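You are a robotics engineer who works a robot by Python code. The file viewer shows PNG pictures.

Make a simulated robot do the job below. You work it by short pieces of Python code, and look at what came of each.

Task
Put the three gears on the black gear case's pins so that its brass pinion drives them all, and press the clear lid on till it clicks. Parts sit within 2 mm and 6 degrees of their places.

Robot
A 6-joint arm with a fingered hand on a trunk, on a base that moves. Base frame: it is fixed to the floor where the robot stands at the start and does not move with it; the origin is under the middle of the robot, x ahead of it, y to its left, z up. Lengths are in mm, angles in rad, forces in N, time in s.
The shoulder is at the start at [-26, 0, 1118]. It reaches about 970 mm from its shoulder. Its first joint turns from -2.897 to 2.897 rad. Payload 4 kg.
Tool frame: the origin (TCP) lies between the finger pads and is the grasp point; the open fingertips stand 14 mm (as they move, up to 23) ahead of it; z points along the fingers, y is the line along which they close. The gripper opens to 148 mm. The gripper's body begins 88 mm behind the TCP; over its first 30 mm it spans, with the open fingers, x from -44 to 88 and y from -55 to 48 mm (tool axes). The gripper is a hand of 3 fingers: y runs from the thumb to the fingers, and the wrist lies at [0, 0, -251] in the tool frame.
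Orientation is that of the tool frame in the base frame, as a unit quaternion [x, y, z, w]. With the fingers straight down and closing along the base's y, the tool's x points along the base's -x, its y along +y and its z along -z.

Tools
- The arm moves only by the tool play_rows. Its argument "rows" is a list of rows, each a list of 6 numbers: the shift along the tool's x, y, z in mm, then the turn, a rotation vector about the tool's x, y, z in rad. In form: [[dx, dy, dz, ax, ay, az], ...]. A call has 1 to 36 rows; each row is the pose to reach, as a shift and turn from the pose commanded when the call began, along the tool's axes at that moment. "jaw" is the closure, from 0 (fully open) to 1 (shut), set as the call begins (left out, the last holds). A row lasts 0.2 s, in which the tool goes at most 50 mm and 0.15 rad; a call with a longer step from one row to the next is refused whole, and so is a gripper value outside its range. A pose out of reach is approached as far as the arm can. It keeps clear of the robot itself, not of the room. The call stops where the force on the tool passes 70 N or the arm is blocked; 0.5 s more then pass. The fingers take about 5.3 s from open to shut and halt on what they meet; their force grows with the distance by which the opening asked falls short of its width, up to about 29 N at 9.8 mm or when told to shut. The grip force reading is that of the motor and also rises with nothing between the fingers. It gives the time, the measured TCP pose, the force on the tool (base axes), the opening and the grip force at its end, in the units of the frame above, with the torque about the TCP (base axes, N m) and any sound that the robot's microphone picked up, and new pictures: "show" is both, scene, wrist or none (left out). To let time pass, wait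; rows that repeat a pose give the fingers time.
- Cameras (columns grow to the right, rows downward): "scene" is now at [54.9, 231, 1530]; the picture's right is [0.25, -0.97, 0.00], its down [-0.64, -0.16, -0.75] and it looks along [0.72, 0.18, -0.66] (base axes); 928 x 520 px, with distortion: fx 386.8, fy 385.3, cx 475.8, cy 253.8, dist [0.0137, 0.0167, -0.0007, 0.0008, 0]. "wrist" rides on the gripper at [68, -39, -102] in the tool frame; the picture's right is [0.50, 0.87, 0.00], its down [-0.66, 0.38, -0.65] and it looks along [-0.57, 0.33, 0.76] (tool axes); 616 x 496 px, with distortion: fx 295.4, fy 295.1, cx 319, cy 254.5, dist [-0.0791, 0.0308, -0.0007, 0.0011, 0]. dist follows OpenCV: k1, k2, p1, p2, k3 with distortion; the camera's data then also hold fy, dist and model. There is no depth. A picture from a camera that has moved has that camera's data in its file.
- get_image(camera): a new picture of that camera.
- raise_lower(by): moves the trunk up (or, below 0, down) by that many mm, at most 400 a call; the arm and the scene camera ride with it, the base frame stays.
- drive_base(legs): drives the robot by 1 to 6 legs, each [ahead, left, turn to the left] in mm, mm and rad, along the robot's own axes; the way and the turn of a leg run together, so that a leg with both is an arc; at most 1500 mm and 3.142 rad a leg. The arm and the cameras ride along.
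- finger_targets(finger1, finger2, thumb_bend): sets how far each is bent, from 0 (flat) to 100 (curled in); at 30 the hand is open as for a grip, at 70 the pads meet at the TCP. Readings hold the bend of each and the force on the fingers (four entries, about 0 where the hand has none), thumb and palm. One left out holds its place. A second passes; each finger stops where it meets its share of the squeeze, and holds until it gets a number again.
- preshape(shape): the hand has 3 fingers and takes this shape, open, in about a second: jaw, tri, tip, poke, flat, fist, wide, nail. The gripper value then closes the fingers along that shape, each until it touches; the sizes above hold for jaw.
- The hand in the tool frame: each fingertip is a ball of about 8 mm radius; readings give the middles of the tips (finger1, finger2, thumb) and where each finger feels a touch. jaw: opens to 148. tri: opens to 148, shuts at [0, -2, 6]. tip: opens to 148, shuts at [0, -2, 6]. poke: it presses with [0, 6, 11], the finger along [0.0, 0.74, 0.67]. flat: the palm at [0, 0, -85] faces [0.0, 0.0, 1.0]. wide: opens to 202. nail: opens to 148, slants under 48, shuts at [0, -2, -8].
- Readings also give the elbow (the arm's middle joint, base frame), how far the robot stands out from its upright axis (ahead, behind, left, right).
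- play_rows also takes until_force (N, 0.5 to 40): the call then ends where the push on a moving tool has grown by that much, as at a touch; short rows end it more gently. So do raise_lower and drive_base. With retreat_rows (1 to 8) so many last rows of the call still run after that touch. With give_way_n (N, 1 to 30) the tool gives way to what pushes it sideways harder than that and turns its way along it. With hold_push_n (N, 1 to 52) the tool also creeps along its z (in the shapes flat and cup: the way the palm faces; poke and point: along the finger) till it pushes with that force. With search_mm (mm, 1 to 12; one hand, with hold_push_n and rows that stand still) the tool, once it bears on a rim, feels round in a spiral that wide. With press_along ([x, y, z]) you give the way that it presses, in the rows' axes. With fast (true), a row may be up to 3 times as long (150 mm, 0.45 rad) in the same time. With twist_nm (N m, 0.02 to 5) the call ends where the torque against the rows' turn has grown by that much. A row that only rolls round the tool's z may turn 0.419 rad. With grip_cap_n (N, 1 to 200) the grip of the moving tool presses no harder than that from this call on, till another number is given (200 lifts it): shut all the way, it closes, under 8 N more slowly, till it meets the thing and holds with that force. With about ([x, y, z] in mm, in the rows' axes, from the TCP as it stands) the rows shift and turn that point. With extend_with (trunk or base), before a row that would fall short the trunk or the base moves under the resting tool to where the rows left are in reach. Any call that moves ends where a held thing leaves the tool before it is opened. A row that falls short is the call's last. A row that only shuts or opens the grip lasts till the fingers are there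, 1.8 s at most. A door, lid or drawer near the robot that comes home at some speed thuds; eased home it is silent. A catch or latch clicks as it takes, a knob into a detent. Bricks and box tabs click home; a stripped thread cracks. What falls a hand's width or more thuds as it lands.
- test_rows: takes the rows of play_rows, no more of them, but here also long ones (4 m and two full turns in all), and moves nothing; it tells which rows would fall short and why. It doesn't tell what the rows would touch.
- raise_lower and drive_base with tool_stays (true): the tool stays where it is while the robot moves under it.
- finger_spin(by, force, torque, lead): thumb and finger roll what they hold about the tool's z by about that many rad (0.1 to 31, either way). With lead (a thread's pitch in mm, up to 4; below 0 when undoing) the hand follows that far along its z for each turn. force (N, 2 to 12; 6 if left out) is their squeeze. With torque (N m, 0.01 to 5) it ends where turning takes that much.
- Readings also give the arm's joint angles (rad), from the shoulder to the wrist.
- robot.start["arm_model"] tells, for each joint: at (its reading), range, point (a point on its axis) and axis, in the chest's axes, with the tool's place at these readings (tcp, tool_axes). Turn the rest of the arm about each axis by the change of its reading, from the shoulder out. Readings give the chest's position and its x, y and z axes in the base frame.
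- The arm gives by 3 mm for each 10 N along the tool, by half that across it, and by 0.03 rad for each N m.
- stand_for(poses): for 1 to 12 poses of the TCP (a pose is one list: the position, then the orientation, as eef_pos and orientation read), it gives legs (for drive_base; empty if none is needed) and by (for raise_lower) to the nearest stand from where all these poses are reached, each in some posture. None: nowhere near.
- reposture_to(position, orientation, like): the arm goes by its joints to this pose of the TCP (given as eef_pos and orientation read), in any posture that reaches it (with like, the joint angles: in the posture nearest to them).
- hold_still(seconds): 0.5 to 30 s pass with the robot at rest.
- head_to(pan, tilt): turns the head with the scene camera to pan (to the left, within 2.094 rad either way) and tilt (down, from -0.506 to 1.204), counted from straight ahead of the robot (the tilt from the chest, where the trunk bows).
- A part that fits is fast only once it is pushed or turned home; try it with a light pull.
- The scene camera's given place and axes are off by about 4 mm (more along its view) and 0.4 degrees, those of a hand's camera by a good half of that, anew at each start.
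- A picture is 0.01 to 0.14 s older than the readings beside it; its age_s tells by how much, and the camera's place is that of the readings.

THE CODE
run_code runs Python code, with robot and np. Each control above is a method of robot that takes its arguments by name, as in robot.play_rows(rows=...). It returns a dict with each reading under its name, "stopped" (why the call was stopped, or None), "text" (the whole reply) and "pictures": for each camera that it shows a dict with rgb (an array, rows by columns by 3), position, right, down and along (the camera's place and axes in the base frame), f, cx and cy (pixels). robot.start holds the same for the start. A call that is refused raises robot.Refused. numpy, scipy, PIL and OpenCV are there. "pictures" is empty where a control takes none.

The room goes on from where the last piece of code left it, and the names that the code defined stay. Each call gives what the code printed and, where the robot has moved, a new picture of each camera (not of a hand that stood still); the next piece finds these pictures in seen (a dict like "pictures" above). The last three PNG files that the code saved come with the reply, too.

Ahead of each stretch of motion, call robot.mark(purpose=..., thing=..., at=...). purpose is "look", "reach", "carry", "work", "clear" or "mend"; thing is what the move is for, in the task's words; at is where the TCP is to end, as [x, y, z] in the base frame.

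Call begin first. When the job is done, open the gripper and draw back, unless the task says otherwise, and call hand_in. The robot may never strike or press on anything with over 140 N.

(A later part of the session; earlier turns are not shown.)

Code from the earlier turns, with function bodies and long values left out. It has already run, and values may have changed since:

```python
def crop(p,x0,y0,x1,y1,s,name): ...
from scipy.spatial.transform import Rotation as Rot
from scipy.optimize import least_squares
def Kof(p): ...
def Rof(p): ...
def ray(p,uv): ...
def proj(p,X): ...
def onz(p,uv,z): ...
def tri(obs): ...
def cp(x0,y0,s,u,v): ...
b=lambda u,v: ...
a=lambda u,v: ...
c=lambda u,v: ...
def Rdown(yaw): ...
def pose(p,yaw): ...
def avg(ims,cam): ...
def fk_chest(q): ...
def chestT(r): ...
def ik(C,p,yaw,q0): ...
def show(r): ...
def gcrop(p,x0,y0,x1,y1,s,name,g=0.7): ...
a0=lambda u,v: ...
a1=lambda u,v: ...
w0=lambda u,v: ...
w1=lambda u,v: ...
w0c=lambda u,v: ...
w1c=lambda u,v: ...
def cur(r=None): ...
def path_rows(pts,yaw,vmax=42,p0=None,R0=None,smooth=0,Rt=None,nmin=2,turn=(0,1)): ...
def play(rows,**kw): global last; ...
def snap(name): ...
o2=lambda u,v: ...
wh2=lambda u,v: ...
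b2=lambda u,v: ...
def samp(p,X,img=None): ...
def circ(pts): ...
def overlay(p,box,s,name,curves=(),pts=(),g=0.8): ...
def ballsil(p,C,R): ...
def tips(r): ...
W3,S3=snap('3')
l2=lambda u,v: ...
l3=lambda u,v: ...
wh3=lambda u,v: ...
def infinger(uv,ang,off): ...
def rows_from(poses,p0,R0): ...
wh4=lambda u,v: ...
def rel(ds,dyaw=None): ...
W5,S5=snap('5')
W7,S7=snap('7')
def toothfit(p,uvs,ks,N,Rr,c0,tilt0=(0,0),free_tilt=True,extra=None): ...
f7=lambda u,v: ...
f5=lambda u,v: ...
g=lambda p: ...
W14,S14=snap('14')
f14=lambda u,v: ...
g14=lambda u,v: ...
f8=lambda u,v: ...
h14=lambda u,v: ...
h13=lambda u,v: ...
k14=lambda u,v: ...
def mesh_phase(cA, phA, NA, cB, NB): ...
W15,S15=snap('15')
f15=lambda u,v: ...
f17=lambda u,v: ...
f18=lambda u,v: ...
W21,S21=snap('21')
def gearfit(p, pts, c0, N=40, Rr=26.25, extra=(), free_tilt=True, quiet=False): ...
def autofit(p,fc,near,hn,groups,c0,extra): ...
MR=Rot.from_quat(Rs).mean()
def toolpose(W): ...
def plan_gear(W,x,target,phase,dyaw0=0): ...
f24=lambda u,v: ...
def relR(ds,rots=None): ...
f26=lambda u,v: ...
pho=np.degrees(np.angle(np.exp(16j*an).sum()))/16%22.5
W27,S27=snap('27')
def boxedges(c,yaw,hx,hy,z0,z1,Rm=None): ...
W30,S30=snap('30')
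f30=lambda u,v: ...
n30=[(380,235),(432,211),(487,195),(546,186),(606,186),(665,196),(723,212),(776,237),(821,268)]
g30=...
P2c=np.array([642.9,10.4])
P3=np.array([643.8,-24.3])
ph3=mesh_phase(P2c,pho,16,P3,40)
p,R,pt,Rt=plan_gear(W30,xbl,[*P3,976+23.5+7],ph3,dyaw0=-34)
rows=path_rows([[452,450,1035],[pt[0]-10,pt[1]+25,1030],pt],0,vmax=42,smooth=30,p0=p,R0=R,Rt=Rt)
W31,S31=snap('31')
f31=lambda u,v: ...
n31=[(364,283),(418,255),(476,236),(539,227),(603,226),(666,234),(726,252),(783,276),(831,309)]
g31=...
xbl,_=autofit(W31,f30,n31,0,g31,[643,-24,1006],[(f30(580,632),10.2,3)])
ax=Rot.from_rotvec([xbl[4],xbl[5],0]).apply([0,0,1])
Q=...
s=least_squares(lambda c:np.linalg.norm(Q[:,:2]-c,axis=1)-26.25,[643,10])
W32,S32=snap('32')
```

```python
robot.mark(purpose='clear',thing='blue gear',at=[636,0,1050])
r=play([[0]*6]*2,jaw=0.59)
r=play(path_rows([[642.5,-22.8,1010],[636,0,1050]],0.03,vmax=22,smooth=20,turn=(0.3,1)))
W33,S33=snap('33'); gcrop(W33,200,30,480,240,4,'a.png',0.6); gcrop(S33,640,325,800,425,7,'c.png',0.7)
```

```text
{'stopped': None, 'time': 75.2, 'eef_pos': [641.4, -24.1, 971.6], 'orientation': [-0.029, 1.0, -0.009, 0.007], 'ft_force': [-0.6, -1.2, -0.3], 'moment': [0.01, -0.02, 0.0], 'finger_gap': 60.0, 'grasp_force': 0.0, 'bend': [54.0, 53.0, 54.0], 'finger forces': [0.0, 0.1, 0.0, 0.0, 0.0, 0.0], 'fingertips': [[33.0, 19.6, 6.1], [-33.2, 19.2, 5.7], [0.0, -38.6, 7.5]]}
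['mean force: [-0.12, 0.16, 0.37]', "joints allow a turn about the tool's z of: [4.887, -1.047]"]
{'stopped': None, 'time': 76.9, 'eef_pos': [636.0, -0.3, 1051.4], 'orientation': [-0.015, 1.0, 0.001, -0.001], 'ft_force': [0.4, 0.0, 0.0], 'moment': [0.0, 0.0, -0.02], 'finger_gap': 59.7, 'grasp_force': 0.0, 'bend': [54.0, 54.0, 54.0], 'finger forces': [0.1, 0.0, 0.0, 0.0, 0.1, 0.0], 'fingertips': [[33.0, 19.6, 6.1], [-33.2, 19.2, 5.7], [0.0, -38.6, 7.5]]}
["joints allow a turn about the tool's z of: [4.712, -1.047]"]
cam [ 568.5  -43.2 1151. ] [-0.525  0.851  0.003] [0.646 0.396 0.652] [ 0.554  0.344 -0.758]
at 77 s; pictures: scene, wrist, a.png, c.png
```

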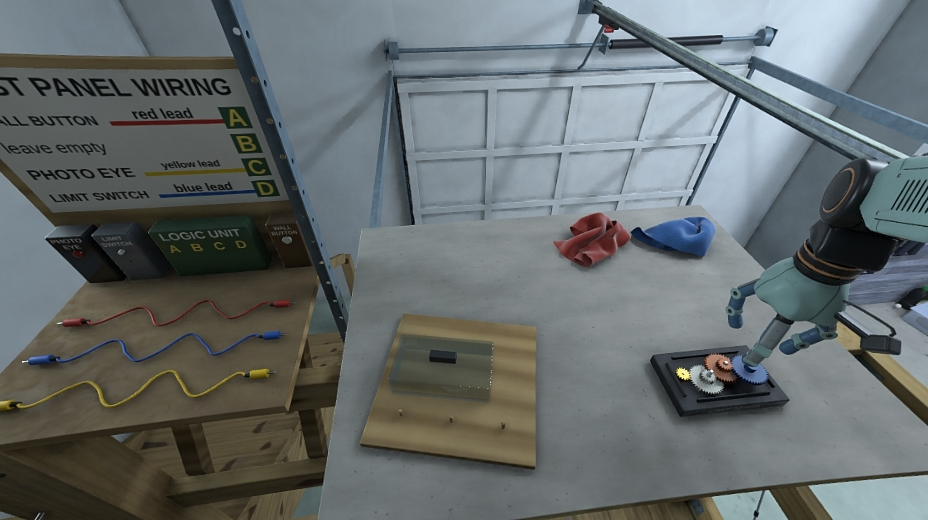

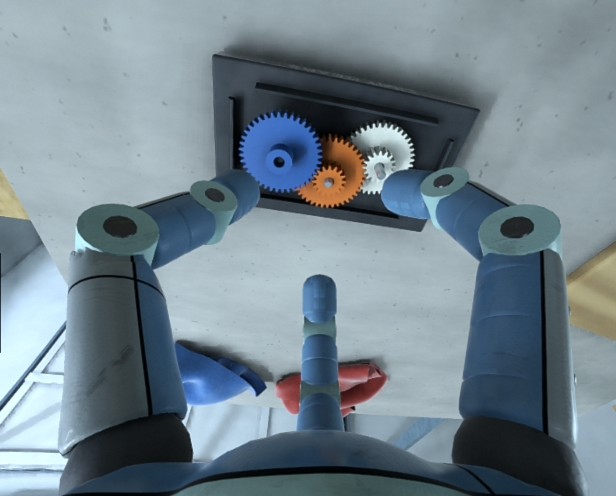

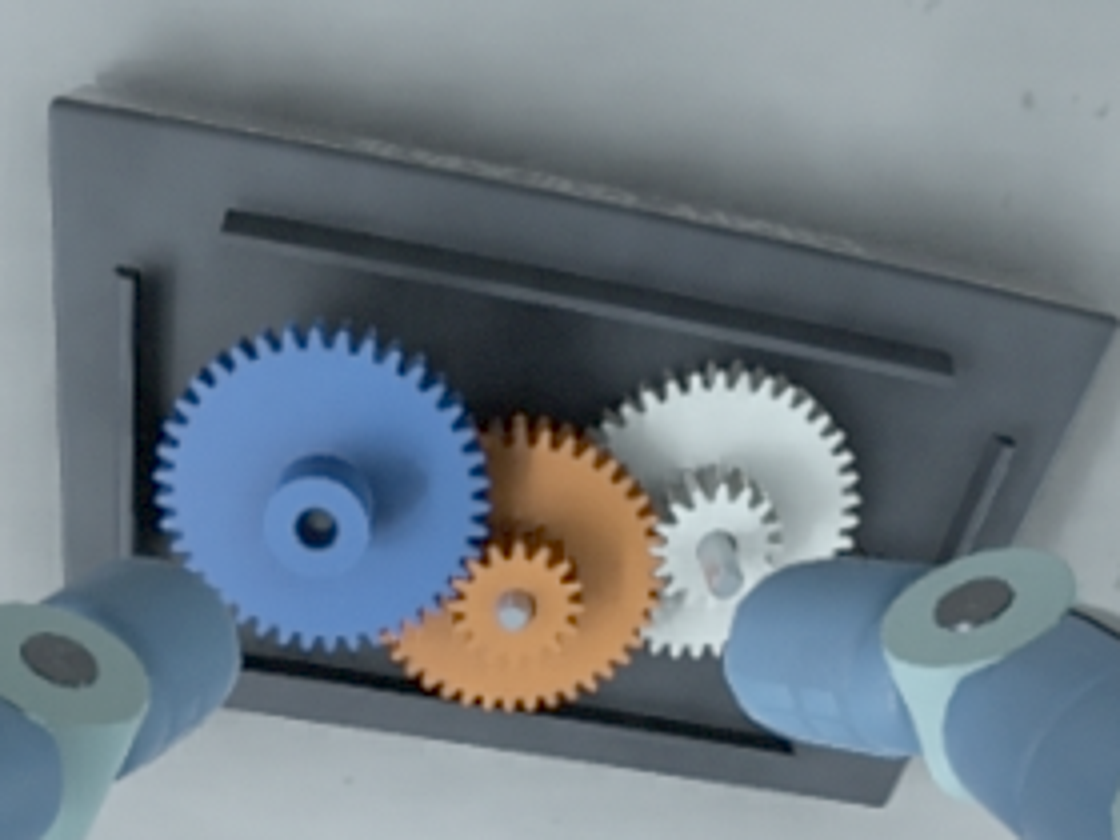

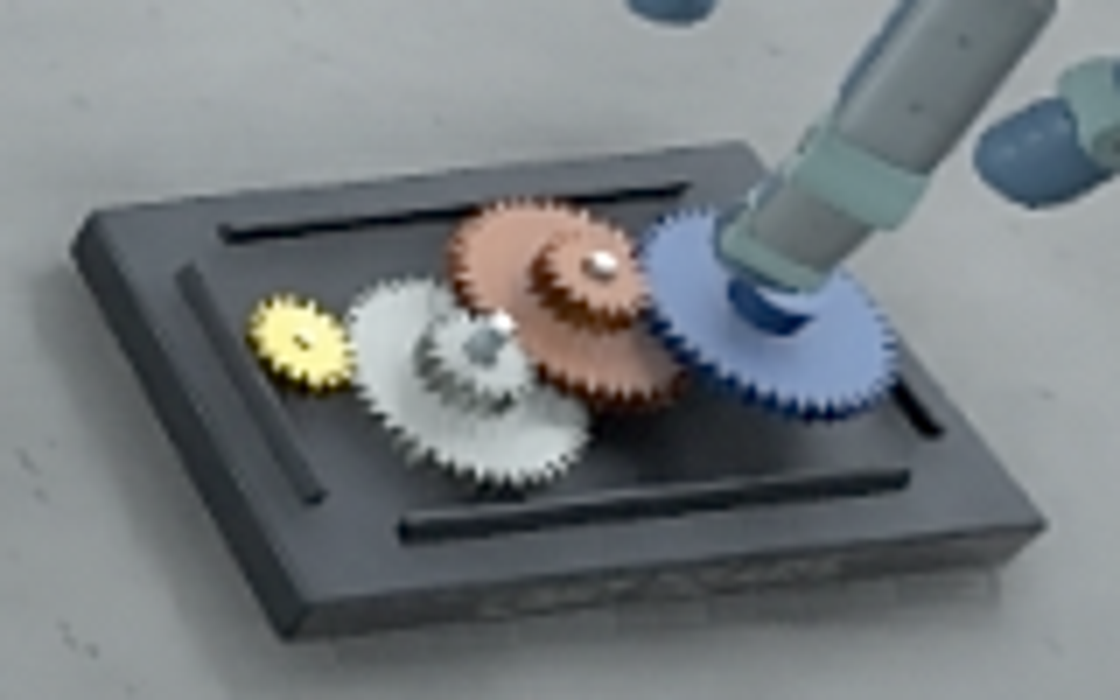

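```python
f33=lambda u,v:cp(200,30,4,u,v)
zc=945.3
C33=[onz(W33,f33(*q),zc) for q in [(51,98),(1121,320),(881,809)]]; print(C33,(C33[0]+C33[2])/2,np.linalg.norm(C33[0]-C33[1]),np.linalg.norm(C33[2]-C33[1]),np.degrees(np.arctan2(*(C33[1]-C33[0])[[1,0]]))-90)
Rb=[onz(W33,f33(*q),zc) for q in [(228,209),(950,353)]]; print(Rb,np.degrees(np.arctan2(*(Rb[1]-Rb[0])[[1,0]]))-90)
cc=(C33[0]+C33[2])/2; Rc=Rot.from_euler('z',21.4,degrees=True)
print('ribs in case frame',[Rc.inv().apply(x-cc) for x in Rb+[onz(W33,f33(116,268),zc),onz(W33,f33(1015,440),zc)]])
print('p2,p3 in this view',onz(W33,f33(513,616),975.5),onz(W33,f33(315,527),979.5))
gcrop(W21,225,320,305,390,12,'a.png',0.5); gcrop(W7,190,260,275,340,12,'b.png',0.5); gcrop(W30,65,145,175,225,10,'c.png',0.5)
```

```text
[array([618.307, -86.294, 945.3  ]), array([555.377,  74.455, 945.3  ]), array([650.861, 111.272, 945.3  ])] [634.584  12.489 945.3  ] 172.62755992828326 102.33644937539205 21.37944190748125
[array([618.484, -57.352, 945.3  ]), array([574.729,  54.153, 945.3  ])] 21.42542139442358
ribs in case frame [array([-40.473, -59.151,   0.   ]), array([-40.526,  60.632,   0.   ]), array([-28.989, -76.464,   0.   ]), array([-29.048,  78.136,   0.   ])]
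p2,p3 in this view [641.784   9.345 975.5  ] [643.226 -25.522 979.5  ]
at 77 s; pictures: a.png, b.png, c.png
```

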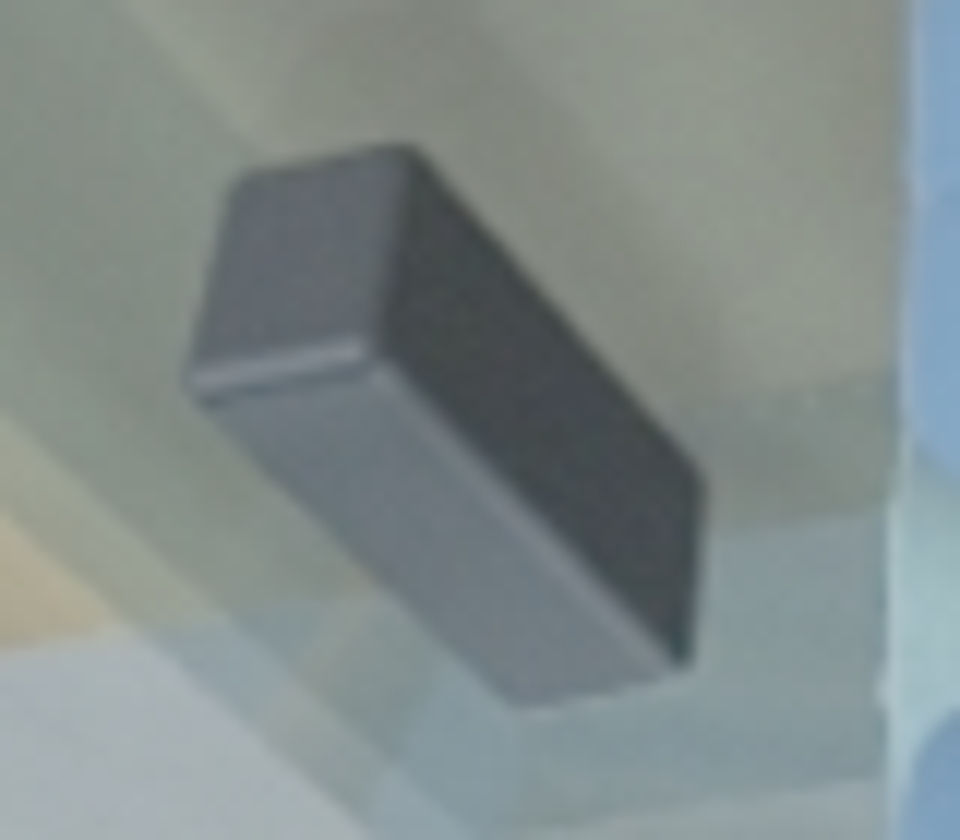

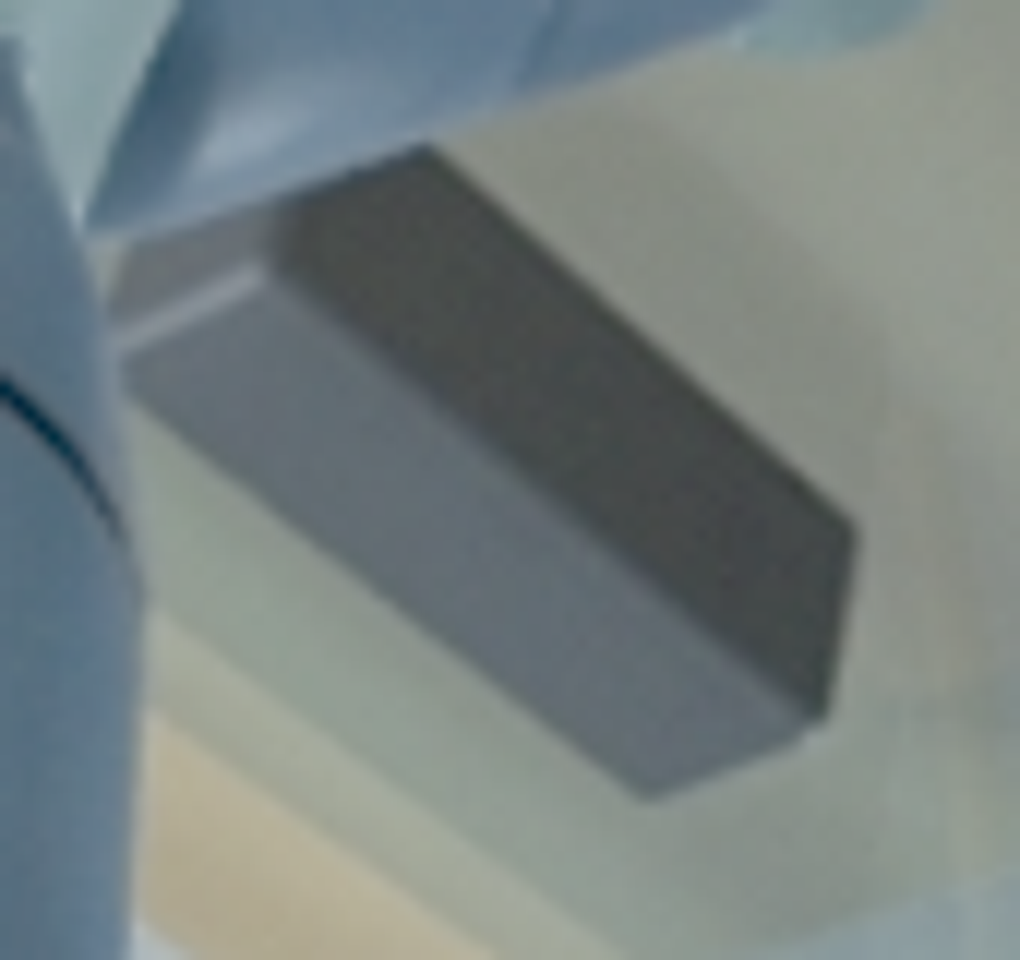

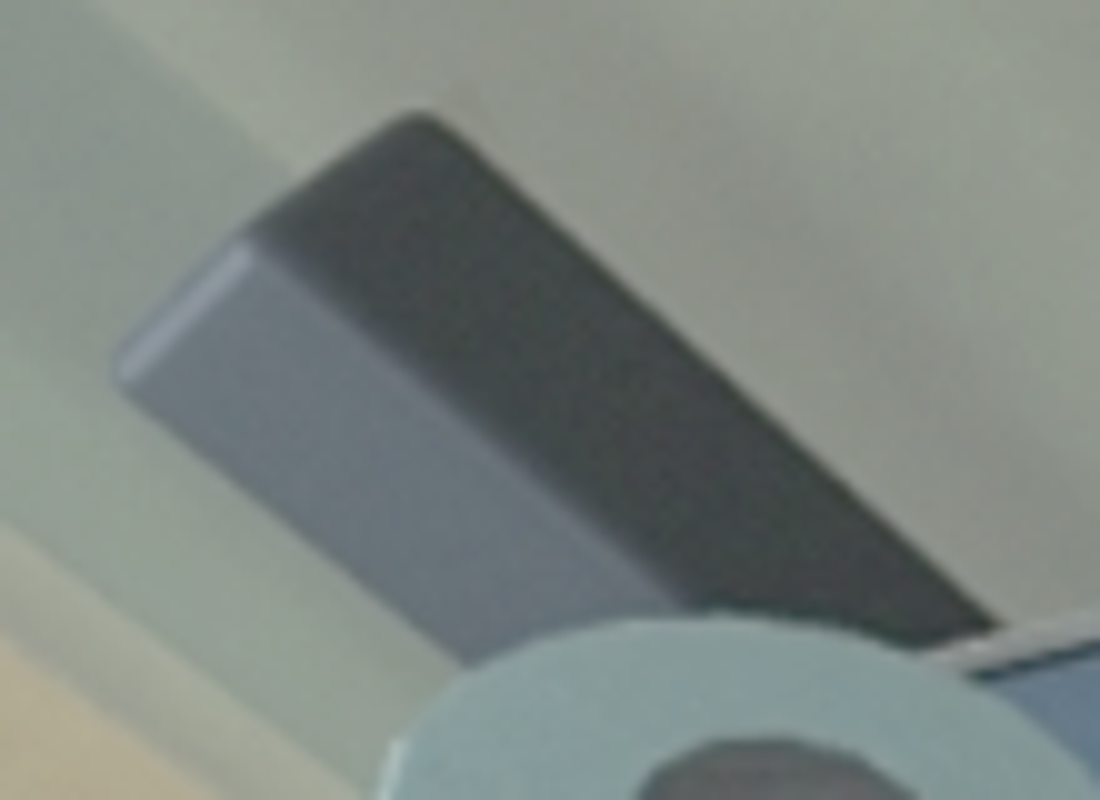

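```python
A21=lambda u,v:cp(225,320,12,u,v); A7=lambda u,v:cp(190,260,12,u,v); A30=lambda u,v:cp(65,145,10,u,v); L7=lambda u,v:cp(80,115,4,u,v); L27=lambda u,v:cp(0,0,3,u,v)
# (view, uv, part, sx, sy, level)
HO=[(W21,A21(413,139),'h',-1,-1,0),(W21,A21(232,177),'h',1,-1,0),(W21,A21(181,392),'h',1,-1,1),(W21,A21(375,349),'h',-1,-1,1),(W21,A21(709,480),'h',-1,1,0),(W21,A21(691,672),'h',-1,1,1),(W21,A21(518,713),'h',1,1,1),
(W7,A7(863,525),'h',-1,1,0),(W7,A7(824,727),'h',-1,1,1),(W7,A7(646,806),'h',1,1,1),(W7,A7(258,262),'h',-1,-1,1),
(W30,A30(420,102),'h',-1,-1,0),(W30,A30(250,234),'h',-1,-1,1),(W30,A30(110,380),'h',1,-1,1),
(W3,l3(751,502),'h',-1,1,0),(W3,l3(765,579),'h',-1,1,1),(W3,l3(746,625),'h',1,1,1),
(W3,l3(163,114),'l',-1,-1,0),(W3,l3(83,300),'l',-1,-1,1),(W3,l3(158,627),'l',1,-1,1),(W3,l3(988,661),'l',1,1,1),
(W7,L7(543,37),'l',-1,-1,0),(W7,L7(28,472),'l',1,-1,1),(W7,L7(718,978),'l',1,1,1),(W7,L7(1075,858),'l',-1,1,1),
(W27,L27(863,873),'l',-1,1,1),(W27,L27(531,1008),'l',1,1,1)]
def lidpt(x,part,sx,sy,lv):
    cx,cy,yaw,zb,zt,zh,hx,hy,lx,ly=x[:10]
    q=[sx*hx,sy*hy,(zt,zh)[lv]] if part=='h' else [sx*lx,sy*ly,(zb,zt)[lv]]
    if part=='h': q=np.array(q)+[x[10],x[11],0]
    return Rot.from_euler('z',yaw).apply(q)+[cx,cy,0]
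vs=[W21,W7,W30,W3,W27]
def f(x):
    e=[]
    for v,uv,*k in HO:
        i=[j for j,w in enumerate(vs) if w is v][0]; e+=list(proj(v,lidpt(x,*k)+x[12+3*i:15+3*i])[0]-uv)
    return np.r_[e,0.6*x[12:]]
s=least_squares(f,np.r_[532,458,0.136,937,978,993,6,22,45,82,0,0,np.zeros(15)]); LID=s.x; print(LID[:12],np.degrees(LID[2]),s.fun.std(),LID[12:])
```

```text
[526.283 456.853   0.146 939.434 983.036 997.333   6.319  21.059  42.379  77.838   0.931  -0.037] 8.381475328109959 0.5236742188337118 [ 0.343 -0.359 -0.067 -0.48   0.269  0.447 -0.228  0.822 -0.386  2.076 -1.861  0.017 -1.71   1.128 -0.01 ]
at 77 s; pictures: none, as the robot has not moved
```

```python
def f(x):
    e=[]
    for v,uv,*k in HO:
        i=[j for j,w in enumerate(vs) if w is v][0]; e+=list(proj(v,lidpt(x,*k)+x[12+3*i:15+3*i])[0]-uv)
    w=np.full(15,0.6); w[9:11]=0.001
    return np.r_[e,w*x[12:],0.5*(x[3]-937.4)]
s=least_squares(f,np.r_[532,458,0.136,937,978,993,6,22,45,82,0,0,np.zeros(15)]); LID=s.x; print(LID[:12],np.degrees(LID[2]),s.fun.std(),LID[12:])
E=boxedges(LID[:2],LID[2],LID[8],LID[9],LID[3],LID[4])+boxedges(LID[:2],LID[2],LID[6],LID[7],LID[4],LID[5])
overlay(W30,(0,0,330,330),3,'a.png',E); overlay(W5,(0,140,370,440),3,'b.png',E)
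```

```text
[526.936 458.361   0.146 937.332 981.572 996.026   6.387  21.386  42.965  78.889   0.98    0.018] 8.372105581499591 0.45120774715021666 [ 0.448 -0.032  0.173  0.24   0.196  0.192  0.122 -0.337 -0.15   3.788 -2.709 -0.202 -0.809  0.174 -0.061]
at 77 s; pictures: a.png, b.png
```

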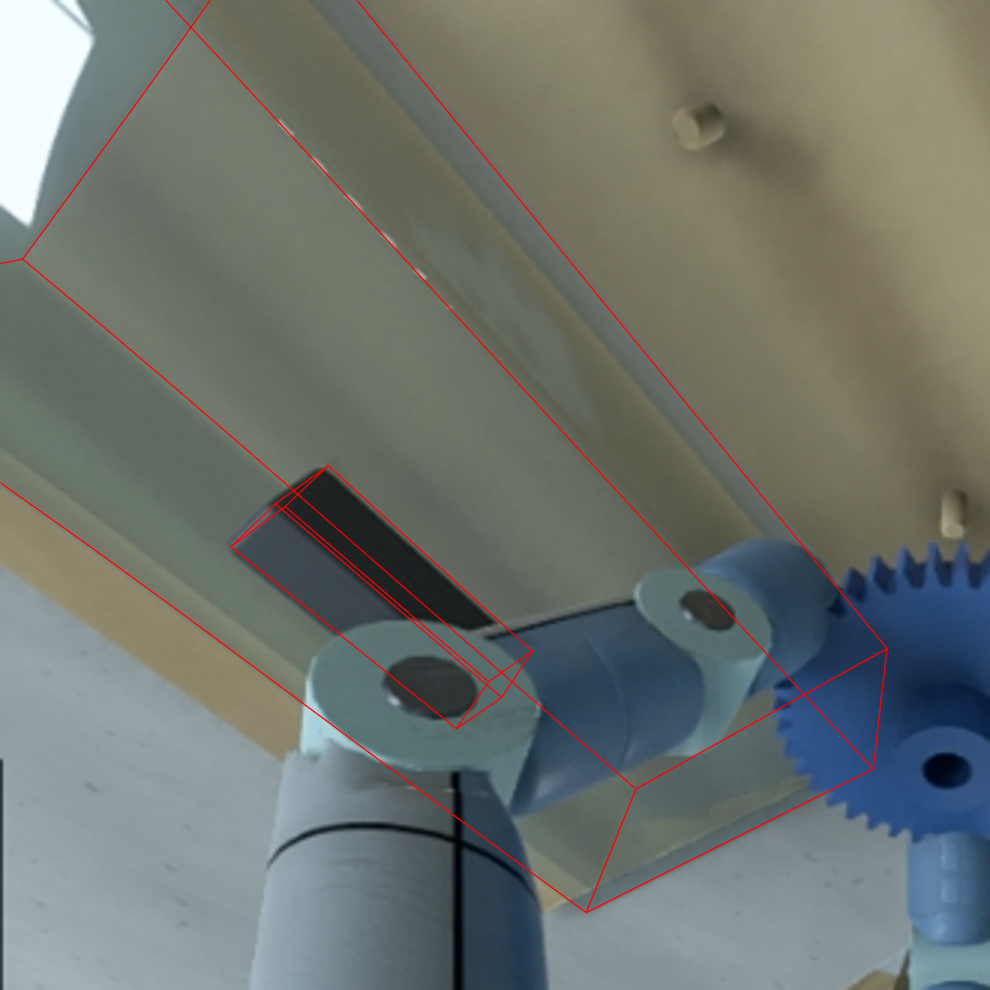

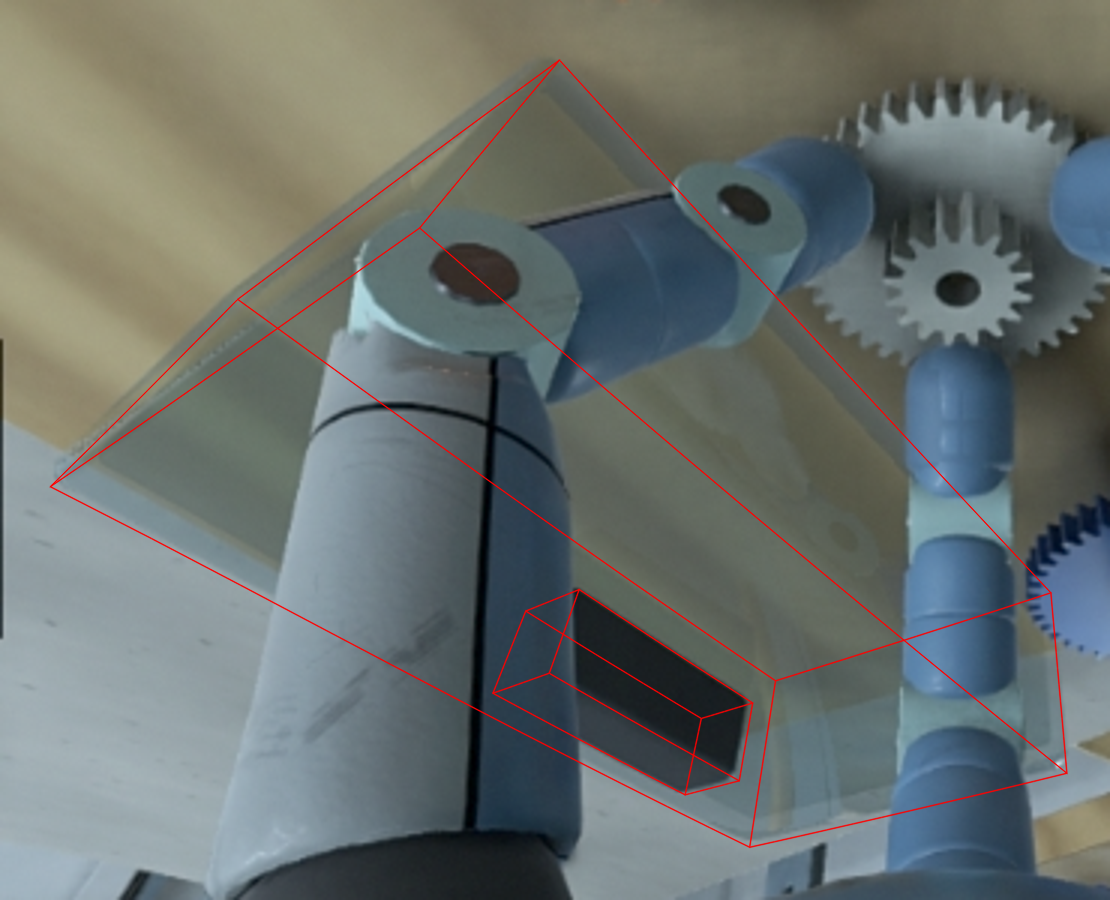

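```python
yl=np.radians(8.4-90)
rows=path_rows([[535,450,1050],[532.6,459.1,1018]],yl,vmax=47,smooth=25,turn=(0,0.95))
print(len(rows),robot.test_rows(rows=rows)['text'])
robot.mark(purpose='reach',thing='clear lid',at=[532.6,459.1,996])
r=play(rows,jaw=0.715)
W34,S34=snap('34'); gcrop(W34,240,140,400,280,7,'a.png',0.6); gcrop(W34,130,0,520,340,3,'b.png',0.8)
```

```text
17 every row is in reach
fingertips at the last pose, as now bent (base frame): [[549.0, 494.0, 1011.0], [559.0, 429.0, 1011.0], [498.0, 454.0, 1011.0]]
{'stopped': None, 'time': 80.7, 'eef_pos': [535.6, 458.8, 1016.9], 'orientation': [0.654, 0.756, 0.001, 0.0], 'ft_force': [0.2, 0.1, 0.2], 'moment': [-0.02, 0.0, 0.02], 'finger_gap': 42.2, 'grasp_force': 0.0, 'bend': [59.0, 59.0, 59.0], 'finger forces': [0.0, 0.0, 0.0, 0.1, 0.0, 0.1], 'fingertips': [[24.6, 15.5, 6.1], [-25.1, 15.0, 6.6], [0.1, -28.7, 6.3]]}
["joints allow a turn about the tool's z of: [2.269, -3.665]"]
cam [ 484.7  518.2 1119.4] [0.785 0.619 0.002] [ 0.468 -0.595  0.654] [ 0.406 -0.512 -0.757]
at 81 s; pictures: scene, wrist, a.png, b.png
```

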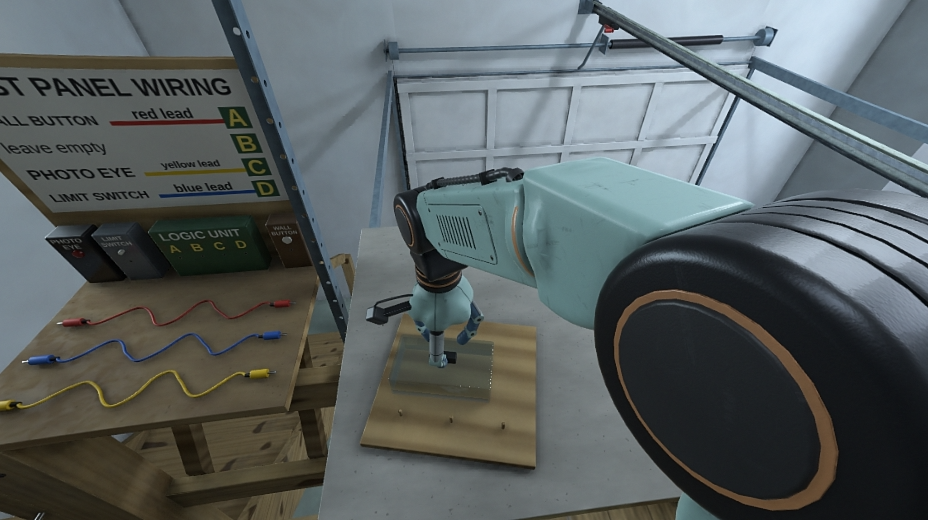

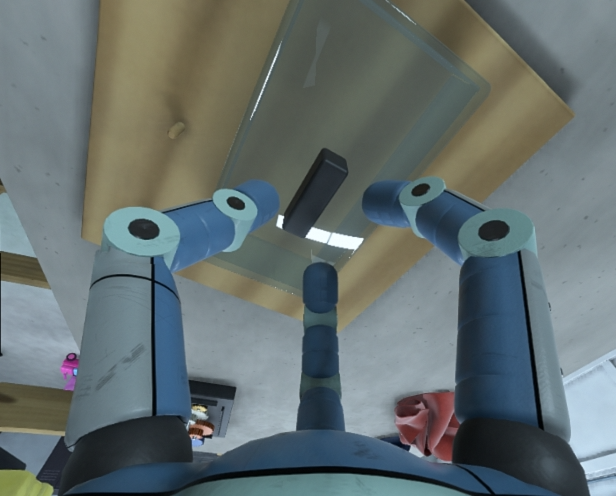

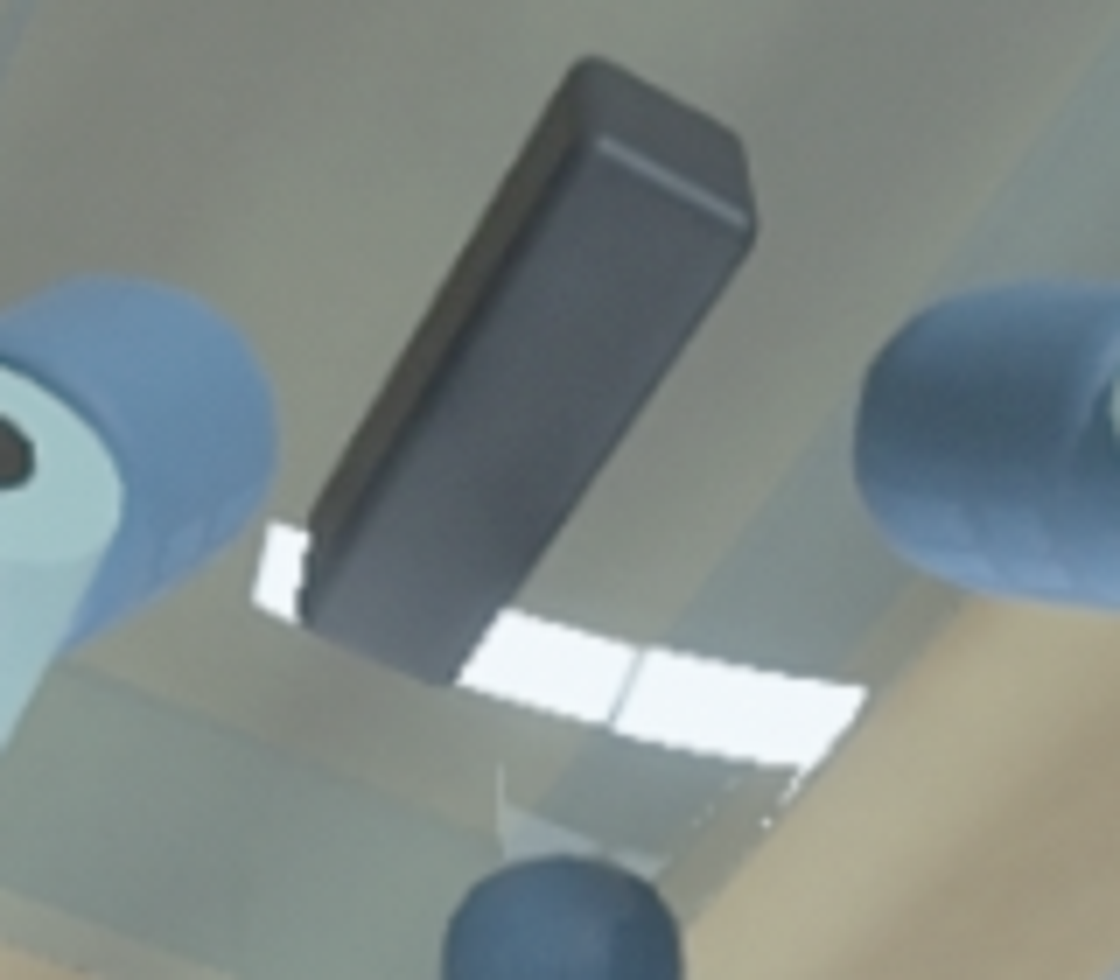

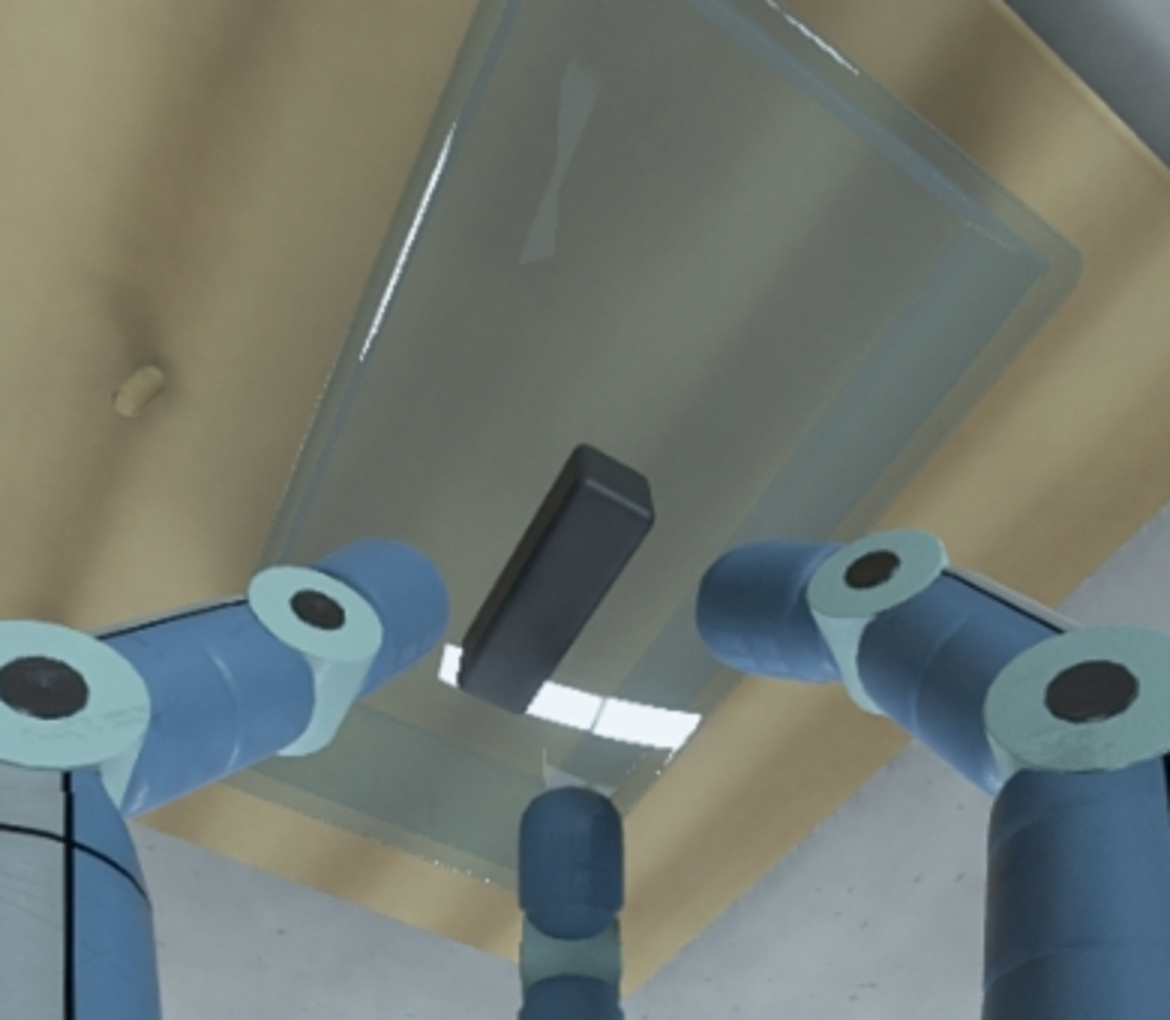

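```python
L34=lambda u,v:cp(130,0,3,u,v)
H34=[(f18(585,48),'h',-1,1,0),(f18(739,133),'h',1,1,0),(f18(763,226),'h',1,1,1),(f18(592,132),'h',-1,1,1),(f18(294,622),'h',-1,-1,1),(f18(452,691),'h',1,-1,1),(L34(1089,258),'l',1,1,1)]
Q=np.array([onz(W34,h[0],996) for h in H34[2:6]]); print(Q,Q.mean(0))
for a_,b_ in [((475,0),(262,560)),((1075,285),(625,812)),((815,0),(1070,243)),((215,778),(517,892))]:
    A_,B_=onz(W34,L34(*a_),981.2),onz(W34,L34(*b_),981.2); Rl=Rot.from_euler('z',8.4,degrees=True).inv(); print(Rl.apply(A_-Q.mean(0)),Rl.apply(B_-Q.mean(0)))
MPn=np.array([68.2,-39.4,-102.]); Rt_=Rot.from_matrix(Rof(W34))*MR.inv(); pt_=W34['position']-Rt_.apply(MPn); print('tcp',pt_,'handle in tool',Rt_.inv().apply(Q.mean(0)-pt_))
```

```text
[[531.012 481.143 996.   ]
 [518.512 479.253 996.   ]
 [524.785 436.663 996.   ]
 [537.713 438.676 996.   ]] [528.005 458.934 996.   ]
[-45.297  62.004 -14.8  ] [-44.062 -24.131 -14.8  ]
[ 43.345  77.053 -14.8  ] [ 42.92  -44.112 -14.8  ]
[ -9.617  82.569 -14.8  ] [ 38.374  80.384 -14.8  ]
[-37.46  -78.819 -14.8  ] [ 34.82  -78.933 -14.8  ]
tcp [ 533.538  456.447 1017.375] handle in tool [ 3.232 -5.142 21.373]
at 81 s; pictures: none, as the robot has not moved
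```

```python
robot.mark(purpose='reach',thing='clear lid',at=[533,460,995.5])
r=play(rel([[-0.7,2.5,-z] for z in (4,10,16,19)]))
r=play([[0]*6]*4,hold_push_n=3)
W35,S35=snap('35'); gcrop(W35,240,160,400,300,7,'a.png',0.6)
```

```text
{'stopped': None, 'time': 81.8, 'eef_pos': [535.2, 461.5, 998.7], 'orientation': [0.654, 0.756, 0.002, 0.0], 'ft_force': [-0.7, -0.6, -0.1], 'moment': [0.01, 0.02, 0.03], 'finger_gap': 42.2, 'grasp_force': 0.1, 'bend': [59.0, 59.0, 59.0], 'finger forces': [0.1, 0.0, 0.0, 0.1, 0.0, 0.1], 'fingertips': [[24.6, 15.5, 6.1], [-25.1, 15.0, 6.6], [0.1, -28.7, 6.3]]}
["joints allow a turn about the tool's z of: [2.269, -3.665]"]
{'stopped': None, 'time': 82.9, 'eef_pos': [535.2, 462.1, 995.8], 'orientation': [0.654, 0.756, 0.002, 0.0], 'ft_force': [0.4, -0.3, 2.0], 'moment': [-0.03, 0.05, -0.02], 'finger_gap': 42.1, 'grasp_force': 0.1, 'bend': [59.0, 59.0, 59.0], 'finger forces': [0.0, 0.7, 0.0, 0.0, 1.5, 0.0], 'fingertips': [[24.6, 15.5, 6.1], [-25.1, 15.0, 6.6], [0.1, -28.7, 6.3]]}
['mean force: [0.35, -0.04, 0.26]', 'touch: [-, [-25.6, 13.4, 15.2], [-0.7, -31.5, 15.0]]', "joints allow a turn about the tool's z of: [2.269, -3.665]"]
cam [ 484.9  521.7 1096.4] [0.785 0.62  0.003] [ 0.468 -0.595  0.654] [ 0.407 -0.512 -0.757]
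at 83 s; pictures: scene, wrist, a.png
```

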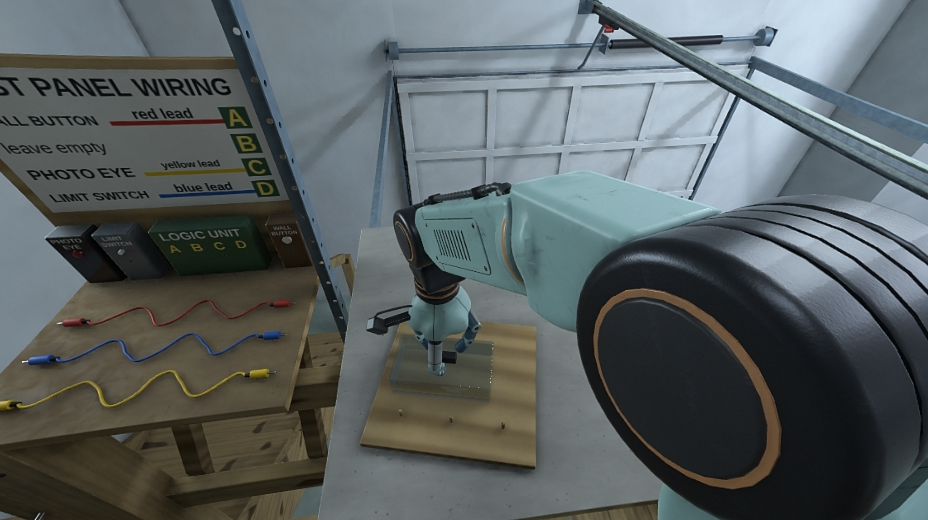

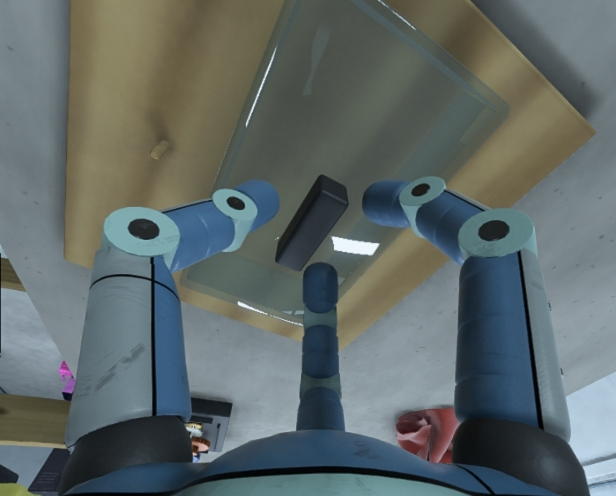

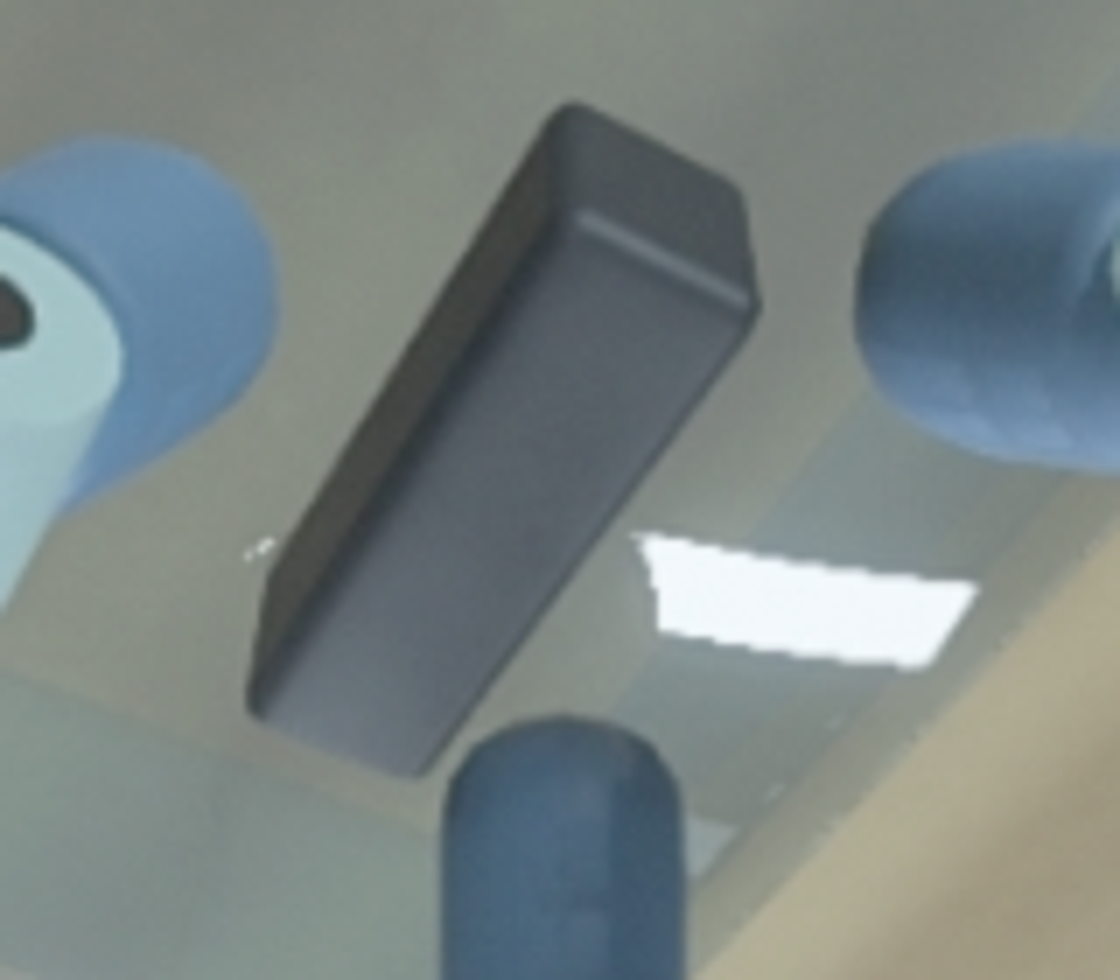

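```python
r=play([[0]*6],jaw=1.0,grip_cap_n=14)
W36,S36=snap('36'); gcrop(W36,240,160,400,300,7,'a.png',0.6)
```

```text
{'stopped': None, 'time': 85.8, 'eef_pos': [535.2, 461.7, 995.7], 'orientation': [0.654, 0.756, 0.001, -0.001], 'ft_force': [0.6, -2.1, 0.4], 'moment': [-0.03, 0.06, -0.01], 'finger_gap': 16.1, 'grasp_force': 14.1, 'bend': [70.0, 70.0, 64.0], 'finger forces': [7.5, 11.0, 0.0, 0.1, 14.8, 0.1], 'fingertips': [[7.8, 6.6, 3.0], [-5.3, 6.9, 5.5], [-0.2, -17.4, 4.7]]}
['mean force: [0.27, -1.57, 3.79]', 'touch: [[7.0, 2.0, 2.1], [-3.3, 1.6, 5.2], [0.3, -13.9, 6.1]]', "joints allow a turn about the tool's z of: [2.269, -3.665]"]
cam [ 485.1  521.5 1096.3] [0.785 0.62  0.002] [ 0.468 -0.595  0.654] [ 0.406 -0.512 -0.757]
at 86 s; pictures: scene, wrist, a.png
```

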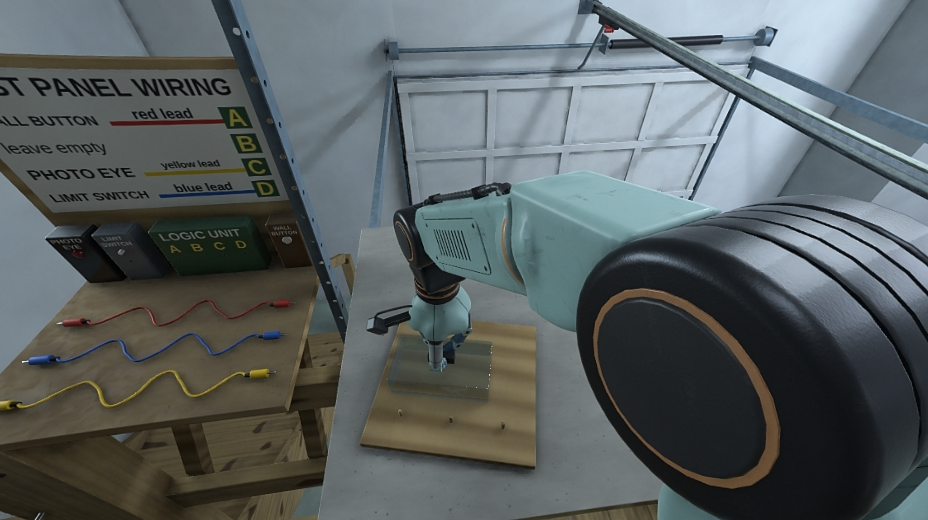

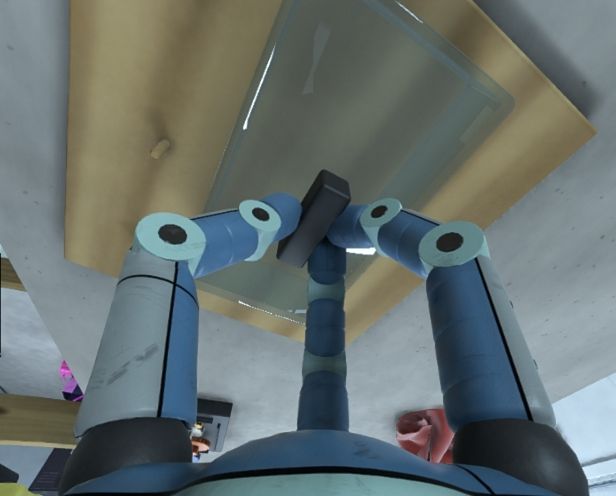

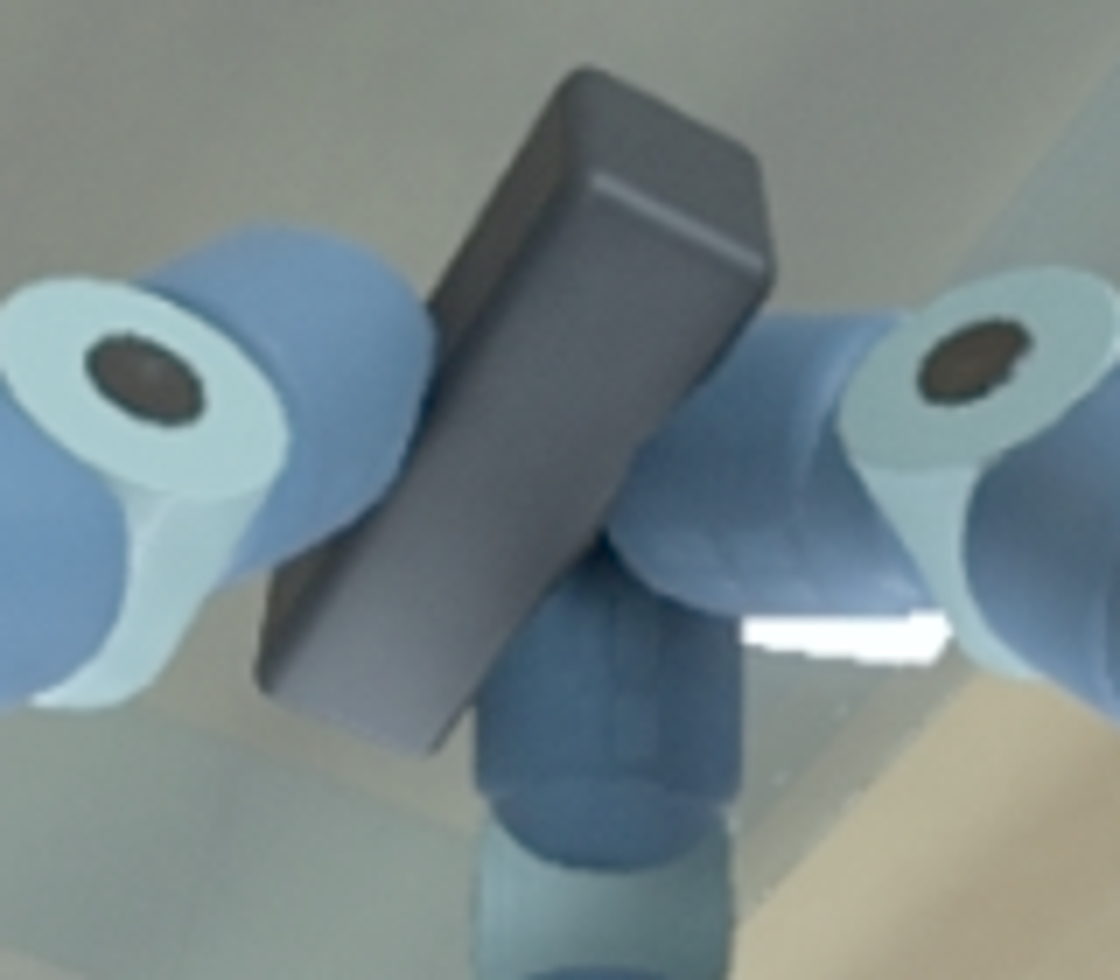

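```python
robot.mark(purpose='carry',thing='clear lid',at=[535,461,1030])
r=play(rel([[0,-0.5,z] for z in (3,8,16,26,35)]))
W37,S37=snap('37'); gcrop(W37,240,160,400,300,7,'a.png',0.6); gcrop(W37,150,0,540,360,3,'b.png',0.8); gcrop(S37,370,290,530,410,7,'c.png',0.8)
```

```text
{'stopped': None, 'time': 87.3, 'eef_pos': [534.2, 462.2, 1029.3], 'orientation': [0.654, 0.756, 0.002, 0.0], 'ft_force': [0.3, 0.6, -0.9], 'moment': [-0.02, -0.02, 0.01], 'finger_gap': 15.8, 'grasp_force': 14.4, 'bend': [70.0, 71.0, 64.0], 'finger forces': [6.5, 11.9, 0.0, 0.0, 16.3, 0.0], 'fingertips': [[9.4, 5.2, 2.6], [-5.4, 4.7, 4.4], [-0.4, -19.2, 5.9]]}
['touch: [[7.6, 0.3, 3.6], [-4.1, -0.1, 6.6], [0.0, -13.9, 5.4]]', "joints allow a turn about the tool's z of: [2.269, -3.665]"]
cam [ 485.   522.3 1130.8] [0.784 0.62  0.003] [ 0.468 -0.596  0.653] [ 0.406 -0.511 -0.758]
at 87 s; pictures: scene, wrist, a.png, b.png, c.png
```

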